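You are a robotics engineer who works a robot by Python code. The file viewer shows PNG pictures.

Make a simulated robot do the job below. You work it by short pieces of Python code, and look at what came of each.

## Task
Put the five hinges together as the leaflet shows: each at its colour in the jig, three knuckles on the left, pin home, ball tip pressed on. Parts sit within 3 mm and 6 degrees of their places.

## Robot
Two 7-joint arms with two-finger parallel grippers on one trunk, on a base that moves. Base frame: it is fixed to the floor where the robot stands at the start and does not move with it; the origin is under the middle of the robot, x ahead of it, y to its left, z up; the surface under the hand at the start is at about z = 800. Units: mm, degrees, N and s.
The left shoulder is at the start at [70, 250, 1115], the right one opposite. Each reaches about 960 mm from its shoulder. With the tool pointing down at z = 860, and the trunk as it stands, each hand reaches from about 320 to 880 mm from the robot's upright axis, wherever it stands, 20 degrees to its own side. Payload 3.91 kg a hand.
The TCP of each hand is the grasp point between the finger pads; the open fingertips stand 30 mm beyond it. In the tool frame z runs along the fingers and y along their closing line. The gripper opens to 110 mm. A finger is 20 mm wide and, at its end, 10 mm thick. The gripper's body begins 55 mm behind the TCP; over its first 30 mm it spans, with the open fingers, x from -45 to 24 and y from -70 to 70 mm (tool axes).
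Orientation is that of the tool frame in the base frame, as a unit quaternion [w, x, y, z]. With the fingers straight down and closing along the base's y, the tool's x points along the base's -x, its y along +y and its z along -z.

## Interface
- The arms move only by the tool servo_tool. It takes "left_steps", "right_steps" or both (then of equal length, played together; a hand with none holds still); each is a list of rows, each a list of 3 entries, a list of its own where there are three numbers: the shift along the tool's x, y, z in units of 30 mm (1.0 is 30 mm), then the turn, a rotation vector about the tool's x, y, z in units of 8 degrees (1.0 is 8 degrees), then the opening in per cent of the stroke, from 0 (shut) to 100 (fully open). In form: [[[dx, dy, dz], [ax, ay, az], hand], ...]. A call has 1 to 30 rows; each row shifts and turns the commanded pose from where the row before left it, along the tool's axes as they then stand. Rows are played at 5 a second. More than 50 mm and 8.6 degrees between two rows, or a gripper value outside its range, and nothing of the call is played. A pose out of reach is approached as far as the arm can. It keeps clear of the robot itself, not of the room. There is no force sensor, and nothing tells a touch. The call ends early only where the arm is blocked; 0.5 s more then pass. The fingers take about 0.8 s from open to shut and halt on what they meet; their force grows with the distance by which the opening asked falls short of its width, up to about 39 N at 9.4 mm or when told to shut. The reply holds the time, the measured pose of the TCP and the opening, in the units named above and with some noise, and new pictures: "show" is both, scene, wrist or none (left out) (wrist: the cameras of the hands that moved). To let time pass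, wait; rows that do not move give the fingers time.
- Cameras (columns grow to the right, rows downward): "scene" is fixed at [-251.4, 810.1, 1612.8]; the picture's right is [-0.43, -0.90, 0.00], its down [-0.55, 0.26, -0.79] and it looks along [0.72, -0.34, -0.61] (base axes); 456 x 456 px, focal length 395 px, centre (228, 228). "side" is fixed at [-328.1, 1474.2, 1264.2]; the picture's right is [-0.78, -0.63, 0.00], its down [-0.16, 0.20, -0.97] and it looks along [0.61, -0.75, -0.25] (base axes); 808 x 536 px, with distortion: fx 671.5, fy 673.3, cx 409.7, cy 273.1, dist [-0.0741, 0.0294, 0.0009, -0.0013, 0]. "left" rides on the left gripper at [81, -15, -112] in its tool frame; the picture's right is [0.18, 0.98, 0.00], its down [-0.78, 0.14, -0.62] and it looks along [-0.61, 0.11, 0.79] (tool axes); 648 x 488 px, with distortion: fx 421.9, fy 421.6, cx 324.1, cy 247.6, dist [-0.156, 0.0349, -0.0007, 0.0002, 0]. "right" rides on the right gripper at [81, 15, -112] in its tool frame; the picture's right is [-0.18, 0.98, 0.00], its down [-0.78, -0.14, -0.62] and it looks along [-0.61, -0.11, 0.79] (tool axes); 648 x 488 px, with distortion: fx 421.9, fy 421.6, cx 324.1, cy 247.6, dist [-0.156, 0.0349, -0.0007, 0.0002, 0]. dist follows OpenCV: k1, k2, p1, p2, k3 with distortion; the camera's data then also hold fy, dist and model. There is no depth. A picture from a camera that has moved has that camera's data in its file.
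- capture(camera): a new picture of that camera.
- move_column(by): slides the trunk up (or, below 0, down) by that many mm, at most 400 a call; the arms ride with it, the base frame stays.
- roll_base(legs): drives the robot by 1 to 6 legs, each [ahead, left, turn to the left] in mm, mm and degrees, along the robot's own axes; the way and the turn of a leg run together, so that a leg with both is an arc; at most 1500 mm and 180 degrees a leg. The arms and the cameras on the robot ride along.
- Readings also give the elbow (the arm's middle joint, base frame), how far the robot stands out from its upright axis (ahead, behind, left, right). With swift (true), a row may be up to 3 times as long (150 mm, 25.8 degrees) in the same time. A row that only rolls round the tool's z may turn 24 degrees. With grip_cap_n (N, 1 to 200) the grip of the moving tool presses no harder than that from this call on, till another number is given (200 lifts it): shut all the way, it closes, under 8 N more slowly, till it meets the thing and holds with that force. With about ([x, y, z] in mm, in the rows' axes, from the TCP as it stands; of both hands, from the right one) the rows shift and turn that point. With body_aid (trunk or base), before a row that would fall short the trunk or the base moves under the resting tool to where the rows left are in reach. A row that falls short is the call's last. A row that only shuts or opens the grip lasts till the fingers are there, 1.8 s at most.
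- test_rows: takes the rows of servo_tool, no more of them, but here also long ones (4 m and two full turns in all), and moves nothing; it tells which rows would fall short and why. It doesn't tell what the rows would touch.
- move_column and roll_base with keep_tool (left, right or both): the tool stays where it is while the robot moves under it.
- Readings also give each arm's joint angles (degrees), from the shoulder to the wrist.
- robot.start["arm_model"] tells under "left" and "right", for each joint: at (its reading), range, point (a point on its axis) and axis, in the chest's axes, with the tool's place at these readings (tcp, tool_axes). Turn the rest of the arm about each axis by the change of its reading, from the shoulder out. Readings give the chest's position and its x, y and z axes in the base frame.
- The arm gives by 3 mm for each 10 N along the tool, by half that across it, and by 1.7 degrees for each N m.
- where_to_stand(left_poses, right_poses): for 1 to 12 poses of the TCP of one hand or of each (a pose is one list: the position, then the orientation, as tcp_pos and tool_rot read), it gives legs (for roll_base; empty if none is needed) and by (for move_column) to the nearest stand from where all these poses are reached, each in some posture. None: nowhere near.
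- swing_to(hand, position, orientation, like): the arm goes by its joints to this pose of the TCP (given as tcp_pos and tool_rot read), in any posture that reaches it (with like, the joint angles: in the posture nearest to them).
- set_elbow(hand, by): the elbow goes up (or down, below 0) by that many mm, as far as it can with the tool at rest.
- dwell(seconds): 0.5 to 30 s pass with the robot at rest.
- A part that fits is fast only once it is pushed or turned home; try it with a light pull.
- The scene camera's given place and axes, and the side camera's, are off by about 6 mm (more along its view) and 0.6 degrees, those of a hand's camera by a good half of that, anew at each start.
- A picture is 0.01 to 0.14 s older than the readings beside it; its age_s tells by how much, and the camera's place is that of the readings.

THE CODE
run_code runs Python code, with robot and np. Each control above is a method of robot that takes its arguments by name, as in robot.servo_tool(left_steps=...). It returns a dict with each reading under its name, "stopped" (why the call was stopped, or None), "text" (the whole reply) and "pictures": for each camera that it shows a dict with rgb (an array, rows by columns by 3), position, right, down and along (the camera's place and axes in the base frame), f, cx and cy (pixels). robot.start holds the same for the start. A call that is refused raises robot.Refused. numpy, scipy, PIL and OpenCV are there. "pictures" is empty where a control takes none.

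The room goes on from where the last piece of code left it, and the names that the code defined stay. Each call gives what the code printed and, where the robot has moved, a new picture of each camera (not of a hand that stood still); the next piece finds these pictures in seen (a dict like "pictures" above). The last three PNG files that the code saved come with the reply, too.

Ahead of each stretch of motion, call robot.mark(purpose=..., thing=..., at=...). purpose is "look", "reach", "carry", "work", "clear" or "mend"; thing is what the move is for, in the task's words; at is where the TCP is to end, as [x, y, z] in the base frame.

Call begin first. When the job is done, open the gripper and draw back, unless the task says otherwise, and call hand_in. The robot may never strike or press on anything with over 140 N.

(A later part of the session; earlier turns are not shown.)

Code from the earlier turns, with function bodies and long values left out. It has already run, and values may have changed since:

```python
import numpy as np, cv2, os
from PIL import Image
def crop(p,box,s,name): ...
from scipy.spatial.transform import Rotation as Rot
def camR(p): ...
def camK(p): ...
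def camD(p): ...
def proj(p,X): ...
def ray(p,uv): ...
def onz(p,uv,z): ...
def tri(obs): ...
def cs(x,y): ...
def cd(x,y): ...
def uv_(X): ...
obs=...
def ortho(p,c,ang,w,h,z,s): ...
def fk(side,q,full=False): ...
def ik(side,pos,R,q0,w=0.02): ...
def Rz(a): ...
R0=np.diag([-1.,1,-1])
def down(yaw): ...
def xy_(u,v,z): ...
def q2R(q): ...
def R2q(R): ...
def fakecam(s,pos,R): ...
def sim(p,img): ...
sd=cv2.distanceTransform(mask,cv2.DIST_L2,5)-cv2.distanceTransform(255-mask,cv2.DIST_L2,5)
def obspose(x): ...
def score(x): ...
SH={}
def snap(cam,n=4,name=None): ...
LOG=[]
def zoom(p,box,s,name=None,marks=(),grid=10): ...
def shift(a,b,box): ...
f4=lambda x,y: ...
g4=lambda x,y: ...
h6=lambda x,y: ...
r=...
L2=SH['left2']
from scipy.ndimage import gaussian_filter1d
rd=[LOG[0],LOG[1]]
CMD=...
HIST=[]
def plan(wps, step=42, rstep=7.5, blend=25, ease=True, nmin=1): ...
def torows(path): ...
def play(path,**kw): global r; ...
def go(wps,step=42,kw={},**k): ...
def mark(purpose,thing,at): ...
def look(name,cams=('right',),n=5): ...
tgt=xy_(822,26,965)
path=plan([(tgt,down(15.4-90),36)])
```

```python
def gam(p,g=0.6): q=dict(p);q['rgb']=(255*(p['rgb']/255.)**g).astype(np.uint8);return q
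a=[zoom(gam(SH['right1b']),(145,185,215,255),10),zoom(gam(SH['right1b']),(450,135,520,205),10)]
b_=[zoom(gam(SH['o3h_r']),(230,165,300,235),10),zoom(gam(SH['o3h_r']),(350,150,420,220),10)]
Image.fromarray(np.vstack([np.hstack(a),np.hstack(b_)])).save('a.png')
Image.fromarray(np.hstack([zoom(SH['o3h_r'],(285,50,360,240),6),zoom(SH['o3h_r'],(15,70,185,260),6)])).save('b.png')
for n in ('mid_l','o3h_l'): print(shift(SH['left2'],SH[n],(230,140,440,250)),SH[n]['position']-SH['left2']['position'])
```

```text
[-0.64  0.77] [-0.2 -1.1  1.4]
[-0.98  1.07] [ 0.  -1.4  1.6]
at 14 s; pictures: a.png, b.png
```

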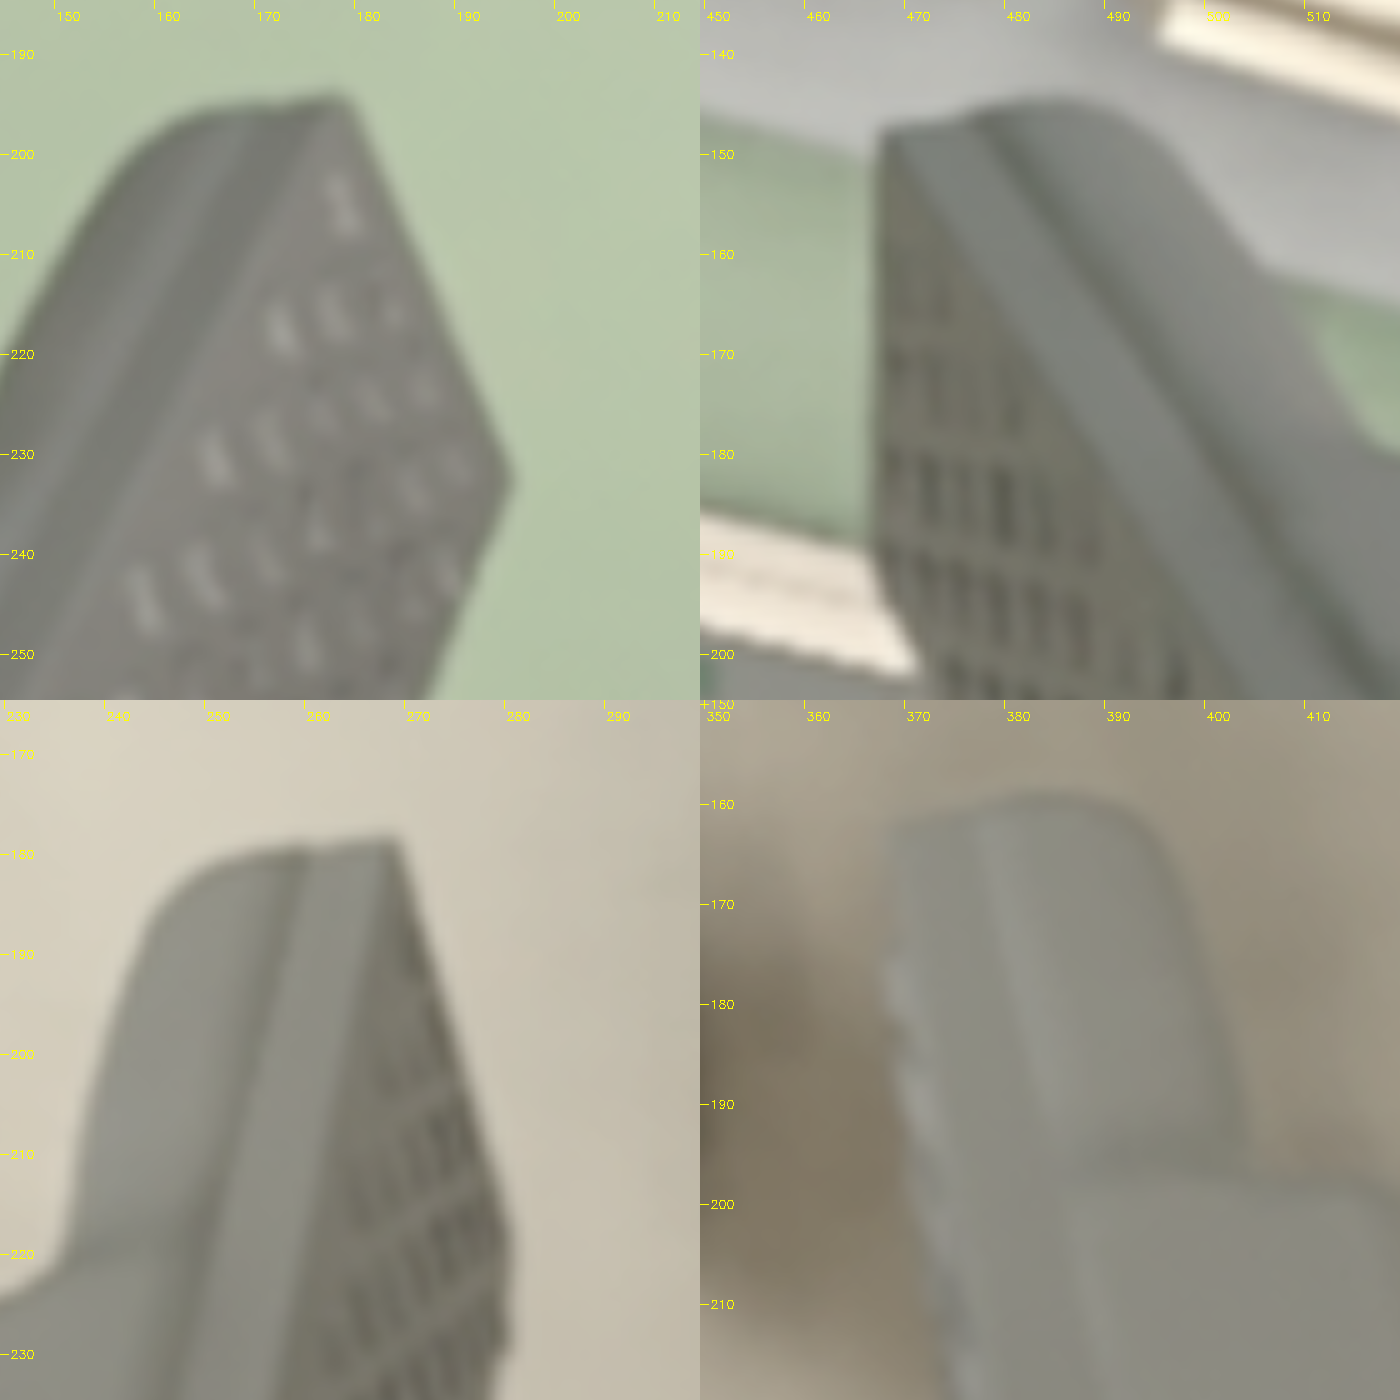

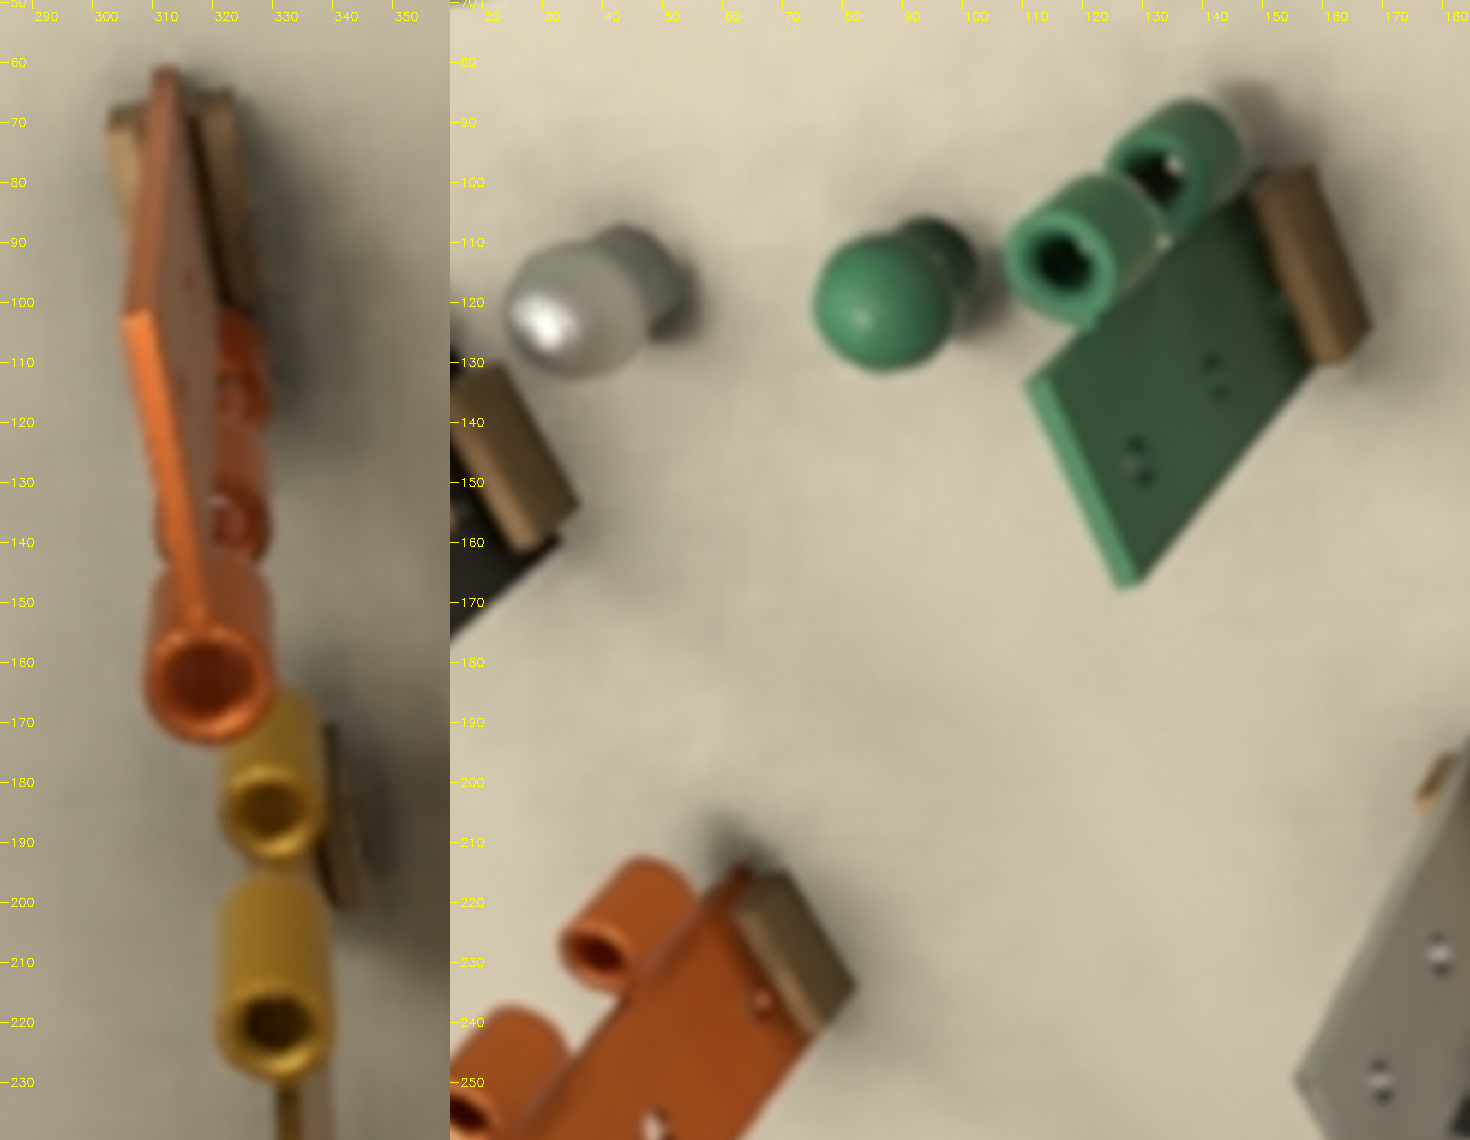

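```python
src=r'''
import re, fnmatch
from scipy.ndimage import map_coordinates, gaussian_filter
TB=Rz(-13.3)
CLEV=(Rz(-90)@R0).T
def rv(a,b,c): return cv2.Rodrigues(np.radians(np.array([a,b,c],float)))[0]
NOM={'left':(np.array([81,-14.8,-112.2]),rv(-31.6,-26.44,76.5)),'right':(np.array([80.8,14.6,-112.4]),rv(-27.6,-33.03,96.1))}
def par(n,v,s): V[n]=float(v);PM[n]=float(v);PS[n]=float(s)
def g3(n,sfx='uvz'): return np.array([V[n+'.'+a] for a in sfx])
def gr(n): return rv(V[n+'.ru'],V[n+'.rv'],V[n+'.rz'])
def par6(n,t,st,r=(0,0,0),sr=1):
    st=np.broadcast_to(st,3);sr=np.broadcast_to(sr,3)
    for i,a in enumerate('uvz'): par(n+'.'+a,t[i],st[i]);par(n+'.r'+a,r[i],sr[i])
def toolpose(k): 
    p,R=TP[k];return p+g3('T'+k),gr('T'+k)@R
def addview(name,bodies,rtool=None,st=None):
    p=SH[name];c=p['cam']
    if c in NOM:
        R=camR(p)@NOM[c][1].T;t=p['position']-R@NOM[c][0];s=.8
        if 'tcp' in p: t=(t+p['tcp'])/2;R=Rot.from_matrix([R,p['R']]).mean().as_matrix();s=.6
        TP[name]=(TB@t,TB@R);par6('T'+name,(0,0,0),st or s,sr=.08)
    img=p['rgb'].astype(np.float32)
    sg={'right':.5,'left':.7,'side':.6,'scene':.7}[c]
    VW[name]=dict(p=p,cam=c,bodies=list(bodies),rtool=rtool or (name if c=='right' else None),img=gaussian_filter(img,(sg,sg,0)),meas=None)
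def campose(name):
    w=VW[name];c=w['cam']
    if c in NOM:
        t,R=toolpose(name);return t+R@(NOM[c][0]+g3('H'+c)),R@gr('H'+c)@NOM[c][1]
    return TB@w['p']['position']+g3('H'+c),gr('H'+c)@TB@camR(w['p'])
def vcam(name):
    t,R=campose(name);p=dict(VW[name]['p']);p['position']=t;p['right'],p['down'],p['along']=R.T;return p
def vproj(name,X,pose=None):
    t,R=pose or campose(name);p=VW[name]['p'];Xc=(X-t)@R
    x=Xc[...,0]/Xc[...,2];y=Xc[...,1]/Xc[...,2];k1,k2,p1,p2,k3=camD(p);r2=x*x+y*y;d=1+k1*r2+k2*r2*r2
    return np.stack([p['f']*(x*d+2*p1*x*y+p2*(r2+2*x*x))+p['cx']+PPO,p.get('fy',p['f'])*(y*d+p1*(r2+2*y*y)+2*p2*x*y)+p['cy']+PPO],-1)
def box(lo,hi,use=1): lo=np.array(lo,float);hi=np.array(hi,float);return ('box',(lo+hi)/2,np.abs(hi-lo)/2,use)
def cyl(r,z0,z1,use=1): return ('cyl',np.array([0,0,(z0+z1)/2]),np.array([r,r,(z1-z0)/2]),use)
def hpos(c): return np.array([-V['jig.d'] if c in 'gs' else 0,V['jig.v'+c],0])
def shape(key):
    if key=='jig':
        o=[box((V['jig.u0'],V['jig.v0'],-20),(V['jig.u1'],V['jig.v1'],0),3)]
        for c in 'okygs':
            h=hpos(c);hw=V['jig.hw'];hh=V['jig.h'+c];g=V['jig.g']
            o.append(('rect',h+[-V['jig.lu'],0,V['jig.lz']],np.array([V['jig.lw'],V['jig.ll'],0]),1))
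            o.append(box(h+[-hw,g,0],h+[hw,V['jig.L'+c],hh],4));o.append(box(h+[-hw,-V['jig.R'+c],0],h+[hw,-g,hh],4))
        return o
    if key=='mat': return [box((0,-V['mat.l'],-6),(V['mat.w'],0,0),3)]
    c,k=key[0],key[1];H=V['H.'+c];W=V['W.'+c];T=V['T']/2;r=V['rk'];g=V['gap']/2;n=H/5
    if k in '23':
        s=1 if k=='3' else -1
        o=[box((-T,s*V['r0'],0),(T,s*W,H))]
        for i in ((0,2,4) if k=='3' else (1,3)):
            z0=i*n+(g if i else 0);z1=(i+1)*n-(g if i<4 else 0)
            o.append(cyl(r,z0,z1));o.append(box((-T,s*(r-.3),z0),(T,s*(V['r0']+.3),z1),0))
            o.append(('ring',np.array([0,0,z1]),np.array([1,1,0])*V['rb2' if k=='2' else 'rb3'],1))
        if len(key)==2:
            for q in (-1,1): o.append(box((q*(T+.3),s*9,0),(q*(T+5),s*(W-3),8),0))
        return o
    if k=='p':
        Lp=H+V['p.dl']
        o=[cyl(V['p.r'],V['p.cone'],Lp,2),cyl(V['p.rh'],Lp,Lp+V['p.hh']),cyl(V['p.rs'],Lp+V['p.hh'],Lp+V['p.hh']+V['p.hs'])]
        if len(key)==2: o.append(cyl(V['p.rhold'],0,V['p.hhold']))
        return o
    if k=='t': return [cyl(V['t.rn'],0,V['t.hn'],5),('sph',np.array([0,0,V['t.zb']]),np.ones(3)*V['t.rb'],1)]
def bodypose(key,view=None):
    t=g3(key);R=gr(key)
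    if len(key)==2: t=t+[0,0,V['mat.z']]
    elif key not in('jig','mat') and key[2]=='h':
        p,Rt=toolpose(VW[view]['rtool']);F=Rt@CLEV;return p+F@t,F@R
    return t,R
def prims(view,fingers=False):
    o=[]
    for key in VW[view]['bodies']:
        t,R=bodypose(key,view)
        for ty,c,d,use in shape(key): o.append((ty,t+R@c,R,d,use,key))
    rt=VW[view]['rtool']
    if fingers and rt:
        p,R=toolpose(rt);w=SH[rt].get('w',110)/2
        for s in(-1,1):
            for b in (box((-10.6,s*(w-.5),5),(10.6,s*(w+11),30.6)),box((-11.5,s*(w-.5),-55),(11.5,s*(w+19),9))): o.append(('box',p+R@b[1],R,b[2],0,'f'))
        if VW[view]['cam']!='right': b=box((-45,-72,-200),(26,72,-50));o.append(('box',p+R@b[1],R,b[2],0,'f'))
    return o
def hit(pr,O,Dn):
    ty,c,R,d=pr[:4]
    if ty in('rect','ring'): return np.full(len(Dn),np.inf)
    o=((O-c)@R)/d;e=(Dn@R)/d
    with np.errstate(all='ignore'):
        if ty=='box':
            a=(-1-o)/e;b=(1-o)/e;t0=np.minimum(a,b).max(1);t1=np.maximum(a,b).min(1)
        else:
            m=2 if ty=='cyl' else 3
            A=(e[:,:m]**2).sum(1);B=e[:,:m]@o[:m];Cc=o[:m]@o[:m]-1;q=np.sqrt(B*B-A*Cc);t0=(-B-q)/A;t1=(-B+q)/A
            if ty=='cyl':
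                a=(-1-o[2])/e[:,2];b=(1-o[2])/e[:,2];t0=np.maximum(t0,np.minimum(a,b));t1=np.minimum(t1,np.maximum(a,b))
        return np.where((t0<t1)&(t0>0),t0,np.inf)
def samples(view,sp=2.5):
    pose=campose(view);O=pose[0];ps=prims(view,True);f=VW[view]['p']['f'];I=[];C=[];Tn=[]
    for i,(ty,c,R,d,use,key) in enumerate(ps):
        if not use: continue
        o=(O-c)@R;ds=sp*np.linalg.norm(o)/f*(3 if use==3 else 1)
        def seg(a,b):
            a=np.array(a,float);b=np.array(b,float);Ln=np.linalg.norm((b-a)*d);m=ds*.6 if use!=3 else ds
            if Ln<2*m: return
            for t in np.linspace(m/Ln,1-m/Ln,max(1,int((Ln-2*m)/ds)+1)): I.append(i);C.append(a+(b-a)*t);Tn.append(R@((b-a)*d)/Ln)
        def arc(z,a0,a1):
            for a in np.linspace(a0,a1,max(4,int(abs(a1-a0)*d[0]/ds*1.3)),endpoint=False): I.append(i);C.append([np.cos(a),np.sin(a),z]);Tn.append(R@[-np.sin(a),np.cos(a),0])
        if ty=='rect':
            for a,b in(((-1,-1,0),(1,-1,0)),((1,-1,0),(1,1,0)),((1,1,0),(-1,1,0)),((-1,1,0),(-1,-1,0))): seg(a,b)
        elif ty=='ring':
            if o[2]>.55*np.linalg.norm(o) and np.linalg.norm(o)/f<.9: arc(0,0,2*np.pi)
        elif ty=='box':
            for ax in range(3):
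                j,k=[(1,2),(0,2),(0,1)][ax]
                for sj in(-1,1):
                    for sk in(-1,1):
                        fj=sj*o[j]>d[j];fk_=sk*o[k]>d[k];top=(k==2 and sk==1)
                        if use==3 and not top: continue
                        if use==4 and top and ax==0 and VW[view]['cam']!='right': continue
                        if fj!=fk_ or (fj and top and use!=1):
                            a=np.zeros(3);a[j]=sj;a[k]=sk;b=a.copy();a[ax]=-1;b[ax]=1;seg(a,b)
        elif ty=='cyl':
            az=np.arctan2(o[1],o[0]);h=np.arccos(min(1,d[0]/np.hypot(o[0],o[1])))
            for a in(az-h,az+h): seg((np.cos(a),np.sin(a),-1),(np.cos(a),np.sin(a),1))
            if use!=2:
                up=1 if o[2]>d[2] else 0
                if use!=5: arc(1,*((az+h,az+2*np.pi-h) if up else (az-h,az+h)))
                arc(-1,az-h,az+h)
        elif ty=='sph':
            n=o/np.linalg.norm(o);e1=np.cross(n,[0,.1,1]);e1/=np.linalg.norm(e1);e2=np.cross(n,e1);s=d[0]/np.linalg.norm(o)
            for a in np.linspace(0,2*np.pi,max(8,int(2*np.pi*d[0]/ds*1.3)),endpoint=False):
                I.append(i);C.append(n*s+np.sqrt(1-s*s)*(e1*np.cos(a)+e2*np.sin(a)));Tn.append(R@(-e1*np.sin(a)+e2*np.cos(a)))
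    I=np.array(I);C=np.array(C,float);Tn=np.array(Tn);X=place(ps,I,C)
    Dn=X-O;Ln=np.linalg.norm(Dn,axis=1);Dn/=Ln[:,None];ok=(Dn@pose[1][:,2])>.62
    q=vproj(view,X,pose);tq=vproj(view,X+.1*Tn,pose)-q;tl=np.linalg.norm(tq,axis=1);tq/=tl[:,None]+1e-12;ok&=tl>.02*f/Ln
    nq=np.c_[-tq[:,1],tq[:,0]]
    Hh,Ww=VW[view]['img'].shape[:2];ok&=(q[:,0]>4)&(q[:,0]<Ww-5)&(q[:,1]>4)&(q[:,1]<Hh-5)
    qi=np.clip(np.nan_to_num(q).round().astype(int),0,[Ww-1,Hh-1]);cam=VW[view]['cam']
    if cam=='left': ok&=sd[qi[:,1],qi[:,0]]>4
    if cam=='right': ok&=(q[:,1]<340-(q[:,0]-65)*.12-6)
    for (x0,y0,x1,y1) in VW[view].get('hide',()): ok&=~((q[:,0]>x0)&(q[:,0]<x1)&(q[:,1]>y0)&(q[:,1]<y1))
    side=np.cross(Dn,Tn);side/=np.linalg.norm(side,axis=1)[:,None]+1e-12
    keys=np.array([p[5] for p in ps])[I];same=np.zeros((2,len(I)),bool)
    for j,pr in enumerate(ps):
        ok&=~((hit(pr,O,Dn)<Ln-.7)&(I!=j))
        for m,s in enumerate((-1.8,1.8)):
            t=hit(pr,O,Dn+side*s/f);ok&=~((t<Ln-4)&(keys!=pr[5]))
            if pr[5] not in('jig','mat'): same[m]|=(keys==pr[5])&np.isfinite(t)
    ring=np.array([p[0]=='ring' for p in ps])[I]
    ok&=ring|~(same[0]&same[1])
    return I[ok],C[ok],q[ok],nq[ok],keys[ok]
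def place(ps,I,C):
    c=np.array([p[1] for p in ps]);R=np.array([p[2] for p in ps]);d=np.array([p[3] for p in ps])
    return c[I]+np.einsum('nij,nj->ni',R[I],C*d[I])
def measure(view,rad=2.5,thr=5):
    I,C,q,nq,keys=samples(view);img=VW[view]['img'];s=np.arange(-rad-.75,rad+.76,.25);tq=np.c_[nq[:,1],-nq[:,0]]
    pr=0
    for t in(-1,0,1):
        m=(q[:,None]+s[None,:,None]*nq[:,None]+t*tq[:,None]).astype(np.float32)
        pr=pr+cv2.remap(img,m[...,0],m[...,1],cv2.INTER_CUBIC)/3
    g=np.linalg.norm(pr[:,4:]-pr[:,:-4],axis=2)/1.73;sc=s[2:-2]
    pk=np.zeros_like(g,bool);pk[:,1:-1]=(g[:,1:-1]>=g[:,:-2])&(g[:,1:-1]>g[:,2:])
    sco=np.where(pk,g*np.exp(-.5*(sc/(rad*.8))**2),0);j=sco.argmax(1);a=np.arange(len(j));ok=(sco[a,j]>0)&(g[a,j]>thr);j=np.clip(j,1,len(sc)-2)
    y0,y1,y2=g[a,j-1],g[a,j],g[a,j+1];off=sc[j]+.25*np.clip(.5*(y0-y2)/(y0-2*y1+y2-1e-9),-1,1)
    VW[view]['meas']=dict(I=I[ok],C=C[ok],q=(q+off[:,None]*nq)[ok],n=nq[ok],w=np.clip(y1/18,.35,1)[ok],keys=keys[ok],all=q)
def vres(view):
    m=VW[view]['meas'];return ((vproj(view,place(prims(view),m['I'],m['C']))-m['q'])*m['n']).sum(1)
class Rec(dict):
    used=None
    def __getitem__(s,k):
        if s.used is not None: s.used.add(k)
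        return dict.__getitem__(s,k)
def fit(views,free,rads=(4,2.5,1.5,1.5),extra=(),sig=.9,verbose=True):
    names=[n for n in V if any(fnmatch.fnmatchcase(n,p) for p in free.split())];ix={n:i for i,n in enumerate(names)}
    for rad in rads:
        for v in views: measure(v,rad)
        for it in range(3):
            A=np.diag([1/PS[n]**2 for n in names]);bb=np.array([(PM[n]-V[n])/PS[n]**2 for n in names])
            for v in list(views)+list(extra):
                fn=(lambda v=v:vres(v)) if isinstance(v,str) else v
                V.used=set();e=fn();us=[n for n in V.used if n in ix];V.used=None
                if not us or not len(e): continue
                if isinstance(v,str): w=VW[v]['meas']['w']**2/sig**2/(1+(e/(.25*rad))**2)
                else: w=np.ones(len(e))
                if it==0 or not isinstance(v,str):
                    J=np.zeros((len(e),len(us)))
                    for j,n in enumerate(us):
                        x=V[n];V[n]=x+.01;J[:,j]=(fn()-e)/.01;V[n]=x
                    if isinstance(v,str): VW[v]['J']=(us,J)
                else: us,J=VW[v]['J']
                ii=np.array([ix[n] for n in us]);A[np.ix_(ii,ii)]+=J.T@(J*w[:,None]);bb[ii]-=J.T@(w*e)
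            dx=np.linalg.solve(A,bb)
            for n,x in zip(names,dx): V[n]=V[n]+x
    SDV.update(zip(names,np.sqrt(np.diag(np.linalg.inv(A)))))
    if verbose: print(' '.join('%s:%d/%d %.2f'%(v,len(VW[v]['meas']['I']),len(VW[v]['meas']['all']),np.median(np.abs(vres(v)))) for v in views))
def pv(pat): print('  '.join('%s %.2f(%.2f)'%(n,V[n],SDV.get(n,0)) for n in V if any(fnmatch.fnmatchcase(n,p) for p in pat.split())))
def over(view,box_,s,name=None,g=1,extra=(),dots=True):
    p=VW[view]['p'];im=zoom(gam(p,g) if g!=1 else p,box_,s,grid=20 if s<5 else 10)
    x0,y0=[int(round(a)) for a in box_[:2]];f=lambda q:(((q-[x0,y0]+.5)*s-.5)*16).round().astype(int)
    if dots:
        for a in f(samples(view)[2]): cv2.circle(im,(int(a[0]),int(a[1])),int(14+s*1.5),(0,80,255) if VW[view]['cam'] else 0,-1,cv2.LINE_AA,4)
    for X in extra:
        X=np.asarray(X,float);q=f(vproj(view,X))
        if q.ndim==1: cv2.circle(im,(int(q[0]),int(q[1])),40,(255,0,255),-1,cv2.LINE_AA,4)
        else: cv2.polylines(im,[q.astype(np.int32)],False,(255,0,255),1,cv2.LINE_AA,4)
    if name: Image.fromarray(im).save(name)
    return im
'''
exec(src)
V=Rec();PM={};PS={};TP={};VW={};SDV={};PPO=0.
for c in('left','right'): par6('H'+c,(0,0,0),3,sr=.35)
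for c in('side','scene'): par6('H'+c,(0,0,0),6,sr=.6)
par6('jig',(537,448,820),8,sr=(.03,.03,2))
for n,v in dict(u0=-117,u1=31,v0=-175,v1=170,d=73,vo=-109.5,vy=109.5,vg=-54.7,vs=54.7,hw=7.1,g=5.7,lu=21,lw=7,ll=25).items(): par('jig.'+n,v,4)
par('jig.vk',0,.001);par('jig.lz',.2,.2)
for c,H,W,h,Lb,Rb in zip('gsoky',(60,68,78,88,100),(28,30,32,34,36),(11,12.5,14.5,16.5,19),(32.3,34.5,36.3,38.7,40.7),(43.7,46,48.2,50.7,53.2)):
    par('H.'+c,H,4);par('W.'+c,W,3);par('jig.h'+c,h,3);par('jig.L'+c,Lb,3);par('jig.R'+c,Rb,3)
for n,v in {'T':2.5,'rk':5.3,'gap':1,'r0':6,'rb2':3,'rb3':3.7,'p.dl':0,'p.r':2.2,'p.cone':4,'p.rh':4.5,'p.hh':3,'p.rs':2.2,'p.hs':7,'p.rhold':7,'p.hhold':22,'t.rn':5.5,'t.hn':9,'t.zb':14,'t.rb':7}.items(): par(n,v,1.5)
par6('mat',(527,74,806),8,r=(0,0,2.1),sr=(.03,.03,2));par('mat.l',462,10);par('mat.w',372,15)
# clicks for a first alignment
fb=lambda x,y:(225+(x+.5)/7-.5,115+(y+.5)/7-.5);fc=lambda x,y:(420+(x+.5)/6.5-.5,15+(y+.5)/6.5-.5)
def lab(c,i): su,sv=[(1,1),(1,-1),(-1,-1),(-1,1)][i];return lambda:g3('jig')+gr('jig')@(hpos(c)+[-V['jig.lu']+su*V['jig.lw'],sv*V['jig.ll'],0])
def jc(a,b_): return lambda:g3('jig')+gr('jig')@[V['jig.'+a],V['jig.'+b_],0]
def mc(a,b_): return lambda:g3('mat')+gr('mat')@[a*V['mat.w'],-b_*V['mat.l'],0]
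CL=[]
for c,ps in {'y':[fb(243,634),fb(686,557),fb(694,608),fb(236,689)],'s':[fb(802,870),fb(1354,770),fb(1394,846),fb(821,946)],'k':[fb(1212,471),fc(253,1020),fc(294,1056),fb(1238,511)],'o':[fc(705,946),fc(1060,891),fc(1120,927),fc(765,986)],'g':[fc(570,1270),fc(1020,1187),fc(1099,1244),fc(638,1328)]}.items():
    CL+=[('left2',lab(c,i),q) for i,q in enumerate(ps)]
for c,ps in {'y':[f4(1177,534),f4(1024,482),f4(1047,434),f4(1200,486)],'s':[f4(1143,210),f4(968,146),f4(993,89),f4(1167,157)],'k':[f4(829,422),f4(655,370),f4(673,320),f4(848,373)],'o':[f4(432,311),f4(237,260),f4(250,203),f4(447,255)]}.items():
    CL+=[('right1b',lab(c,i),q) for i,q in enumerate(ps)]
CL+=[('right1b',jc('u1','v0'),f4(23,405)),('right1b',jc('u1','v1'),f4(1188,708)),('right1b',jc('u0','v1'),f4(1464,230)),('left0',jc('u1','v0'),g4(57,221)),
('left1b',jc('u1','v1'),h6(450,1119)),('left1b',jc('u0','v1'),h6(683,468)),('left1b',lab('y',3),h6(361,780)),('left1b',lab('y',1),h6(92,704)),
('side2',jc('u1','v1'),cd(73,1055)),('side0',jc('u0','v1'),cd(566,1147)),('side0',jc('u0','v0'),cd(978,755)),('side0',mc(0,0),cd(888,603)),('side0',mc(0,1),cd(1175,355)),('side0',mc(1,0),cd(85,512)),
('scene2',jc('u1','v1'),cs(55,990)),('scene2',jc('u0','v1'),cs(220,1195)),('scene2',jc('u0','v0'),cs(765,845)),('scene2',mc(0,1),cs(1285,335)),('scene2',mc(1,1),cs(912,160)),
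('right0',mc(0,1),(224,173)),('right0',mc(0,0),(618,7)),('left0',mc(0,0),(103,23)),('right1b',mc(0,0),(87.5,13.5)),('right1b',mc(1,0),(107.5,275)),('mid_r',mc(0,0),(85,5.5)),('left2',mc(1,0),fc(1000,408))]
for n in('left0','left1b','left2','right0','right1b','mid_r','o3h_r','side0','side2','scene2','o3h_l'): addview(n,['jig','mat'])
par('f.x',10,.15);par('f.z',30,.3);par('f.dw',0,.7)
FC=[(110.2,1,-1,(179.3,193.7)),(110.2,-1,-1,(196.2,232.5)),(110.2,1,1,(467,147.4)),(110.2,-1,1,(466.3,190.5)),(35.9,1,-1,(269.4,177.9)),(35.9,-1,-1,(281,218.5)),(35.9,1,1,(367.9,162))]
def fres():
    pose=(NOM['right'][0]+g3('Hright'),gr('Hright')@NOM['right'][1])
    return np.concatenate([(vproj('o3h_r',np.array([a*V['f.x'],s*(w/2+V['f.dw']),V['f.z']]),pose)-q)/.4 for w,a,s,q in FC])
def cres(): return np.concatenate([(vproj(v,f())-q)/.5 for v,f,q in CL])
fit([],'H[lrs]* T?* jig.* mat.* f.*',rads=(1,1),extra=(cres,fres))
print(np.round(cres()*.5,1));print(np.round(fres()*.4,1));pv('H[lrs]*');pv('jig.* mat.* f.*')
```

```text
[-0.1  0.4 -0.2  0.2  0.2 -0.1 -0.  -0.   0.2 -0.  -0.3  0.5  0.4 -0.1  0.2  0.1 -0.4 -0.4  0.  -0.2  0.3  0.3  0.3  0.3 -0.   0.2 -0.6  0.4  0.3
  0.  -0.5 -0.4  0.  -0.6 -0.1  0.1  0.2 -0.1 -0.3 -0.2 -0.6 -0.5 -0.1  0.2  0.   0.5 -0.2  0.3 -0.3 -0.1  0.5  0.1  0.3  0.4  0.2 -0.2 -0.1  0.1
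 -0.4  0.2 -0.  -0.2  0.6 -0.  -0.3 -0.5 -0.3 -0.3 -0.1  0.   0.1  0.1  0.1 -0.2 -0.7  0.3  0.5 -0.4  0.5 -0.2 -0.4 -0.  -0.   0.4  0.  -0.4  0.3
 -0.   0.1  0.  -0.1  0.1  0.2 -0.4 -0.5  0.2 -0.   0.1  0.3 -0.2  0.2  0.2 -0.3  0.9  0.2 -2.4 -0.2  0.9  0.2  0.4 -0.3 -0.2  0.1  0.  -0.4  0.2
 -0.1 -0.   1.2  0.7 -0.   0.1  0.6  0. ]
[ 0.  -0.1 -0.2 -0.3 -0.  -0.3 -0.1  0.7  0.  -0.1  0.2  0.3  0.1 -0.2]
Hleft.u -1.28(1.27)  Hleft.ru -0.13(0.11)  Hleft.v -0.38(0.94)  Hleft.rv -0.07(0.14)  Hleft.z -1.97(0.91)  Hleft.rz -0.33(0.09)  Hright.u 1.18(0.45)  Hright.ru -0.30(0.10)  Hright.v -0.14(0.33)  Hright.rv 0.03(0.14)  Hright.z -0.45(0.56)  Hright.rz -0.11(0.07)  Hside.u 1.96(3.09)  Hside.ru 0.05(0.11)  Hside.v -3.87(3.35)  Hside.rv -0.29(0.18)  Hside.z -0.22(3.37)  Hside.rz -0.27(0.10)  Hscene.u 6.03(4.12)  Hscene.ru 0.36(0.17)  Hscene.v -10.44(2.67)  Hscene.rv 0.34(0.25)  Hscene.z 8.06(4.22)  Hscene.rz 0.02(0.13)
jig.u 536.76(2.34)  jig.ru 0.01(0.03)  jig.v 451.18(0.52)  jig.rv -0.01(0.03)  jig.z 823.39(0.92)  jig.rz 0.48(0.09)  jig.u0 -116.00(2.24)  jig.u1 32.24(2.24)  jig.v0 -178.88(0.58)  jig.v1 169.02(0.48)  jig.d 74.81(0.29)  jig.vo -109.90(0.33)  jig.vy 109.62(0.33)  jig.vg -54.69(0.35)  jig.vs 55.22(0.26)  jig.hw 7.10(4.00)  jig.g 5.70(4.00)  jig.lu 23.29(2.23)  jig.lw 6.89(0.09)  jig.ll 25.02(0.09)  jig.vk 0.00(0.00)  jig.lz 0.20(0.20)  jig.hg 11.00(3.00)  jig.Lg 32.30(3.00)  jig.Rg 43.70(3.00)  jig.hs 12.50(3.00)  jig.Ls 34.50(3.00)  jig.Rs 46.00(3.00)  jig.ho 14.50(3.00)  jig.Lo 36.30(3.00)  jig.Ro 48.20(3.00)  jig.hk 16.50(3.00)  jig.Lk 38.70(3.00)  jig.Rk 50.70(3.00)  jig.hy 19.00(3.00)  jig.Ly 40.70(3.00)  jig.Ry 53.20(3.00)  mat.u 526.34(0.78)  mat.ru -0.01(0.03)  mat.v 74.68(0.68)  mat.rv 0.00(0.03)  mat.z 808.49(0.96)  mat.rz 1.64(0.10)  mat.l 458.88(1.14)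  mat.w 355.76(1.22)  f.x 9.60(0.07)  f.z 30.00(0.29)  f.dw 0.97(0.13)
at 14 s; pictures: none, as the robot has not moved
```

```python
PPO=-.5
fit([],'H[lrs]* T?* jig.* mat.* f.*',rads=(1,1),extra=(cres,fres))
Sv,Dv=vcam('scene2'),vcam('side2')
def vray(v,q): return ray(vcam(v),np.array(q,float)-PPO)
def vonz(v,q,z): return onz(vcam(v),np.array(q,float)-PPO,z)
def vtri(o): return tri([(vcam(v),np.array(q,float)-PPO) for v,q in o])
PARTS=[c+k for k in '32pt' for c in 'okygs']
for k,(a,b_) in obs.items():
    X,res=vtri([('side2',cd(*a)),('scene2',cs(*b_))]);print(k,X,res)
    dv={'3':-1,'2':1,'p':0}[k[1]]*(V['W.'+k[0]]/2+3)
    par6(k,(X[0]+(2 if k[1]!='p' else 0),X[1]+dv,0),(6,6,.15),r=(0,0,1.6),sr=(.3,1,2) if k[1]!='p' else (.5,.5,.01))
for k,b_ in {'sp':(972,210),'ot':(832,333),'kt':(996,278),'yt':(1010,323),'gt':(761,457),'st':(794,487)}.items():
    X=vonz('scene2',cs(*b_),821);print(k,X);par6(k,(X[0],X[1],0),(6,6,.1),sr=.01)
ONMAT=list(PARTS)
for n in VW: VW[n]['bodies']=['jig','mat']+ONMAT
over('o3h_r',(0,40,440,320),3.4,'a.png');over('mid_r',(60,60,400,330),4,'b.png');over('right0',(290,60,648,330),4,'c.png');
```

```text
o3 [813.75  29.97 815.  ] [array([0.7, 0.5]), array([-0.4, -0.4])]
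y2 [817.04 -38.88 816.86] [array([0.3, 0.2]), array([-0.2, -0.2])]
s2 [ 818.96 -114.69  816.11] [array([0.5, 0.4]), array([-0.3, -0.3])]
k3 [ 819.97 -190.76  815.74] [array([0.1, 0.1]), array([-0.1, -0.1])]
kp [ 841.52 -263.52  821.07] [array([-0., -0.]), array([0., 0.])]
g2 [703.99  31.76 816.14] [array([0.3, 0.2]), array([-0.2, -0.2])]
s3 [706.74 -44.24 816.24] [array([0.2, 0.2]), array([-0.1, -0.2])]
y3 [ 711.52 -126.56  813.45] [array([0.4, 0.3]), array([-0.2, -0.2])]
g3 [ 715.14 -202.91  813.22] [array([-0.1, -0.1]), array([0.1, 0.1])]
k2 [596.81  25.27 814.81] [array([0.1, 0.1]), array([-0.1, -0.1])]
o2 [598.88 -49.72 815.08] [array([0.1, 0.1]), array([-0.1, -0.1])]
op [ 662.06 -270.49  822.01] [array([-0.3, -0.2]), array([0.2, 0.2])]
gp [ 706.83 -333.01  826.39] [array([0.2, 0.1]), array([-0.1, -0.1])]
yp [ 754.59 -271.18  819.75] [array([0.1, 0.1]), array([-0.1, -0.1])]
sp [ 797.05 -332.46  821.  ]
ot [ 742.22 -113.74  821.  ]
kt [ 717.17 -267.02  821.  ]
yt [ 669.53 -226.2   821.  ]
gt [666.53  33.79 821.  ]
st [629.4   40.03 821.  ]
<string>:137: RuntimeWarning: invalid value encountered in cast
at 14 s; pictures: a.png, b.png, c.png
```

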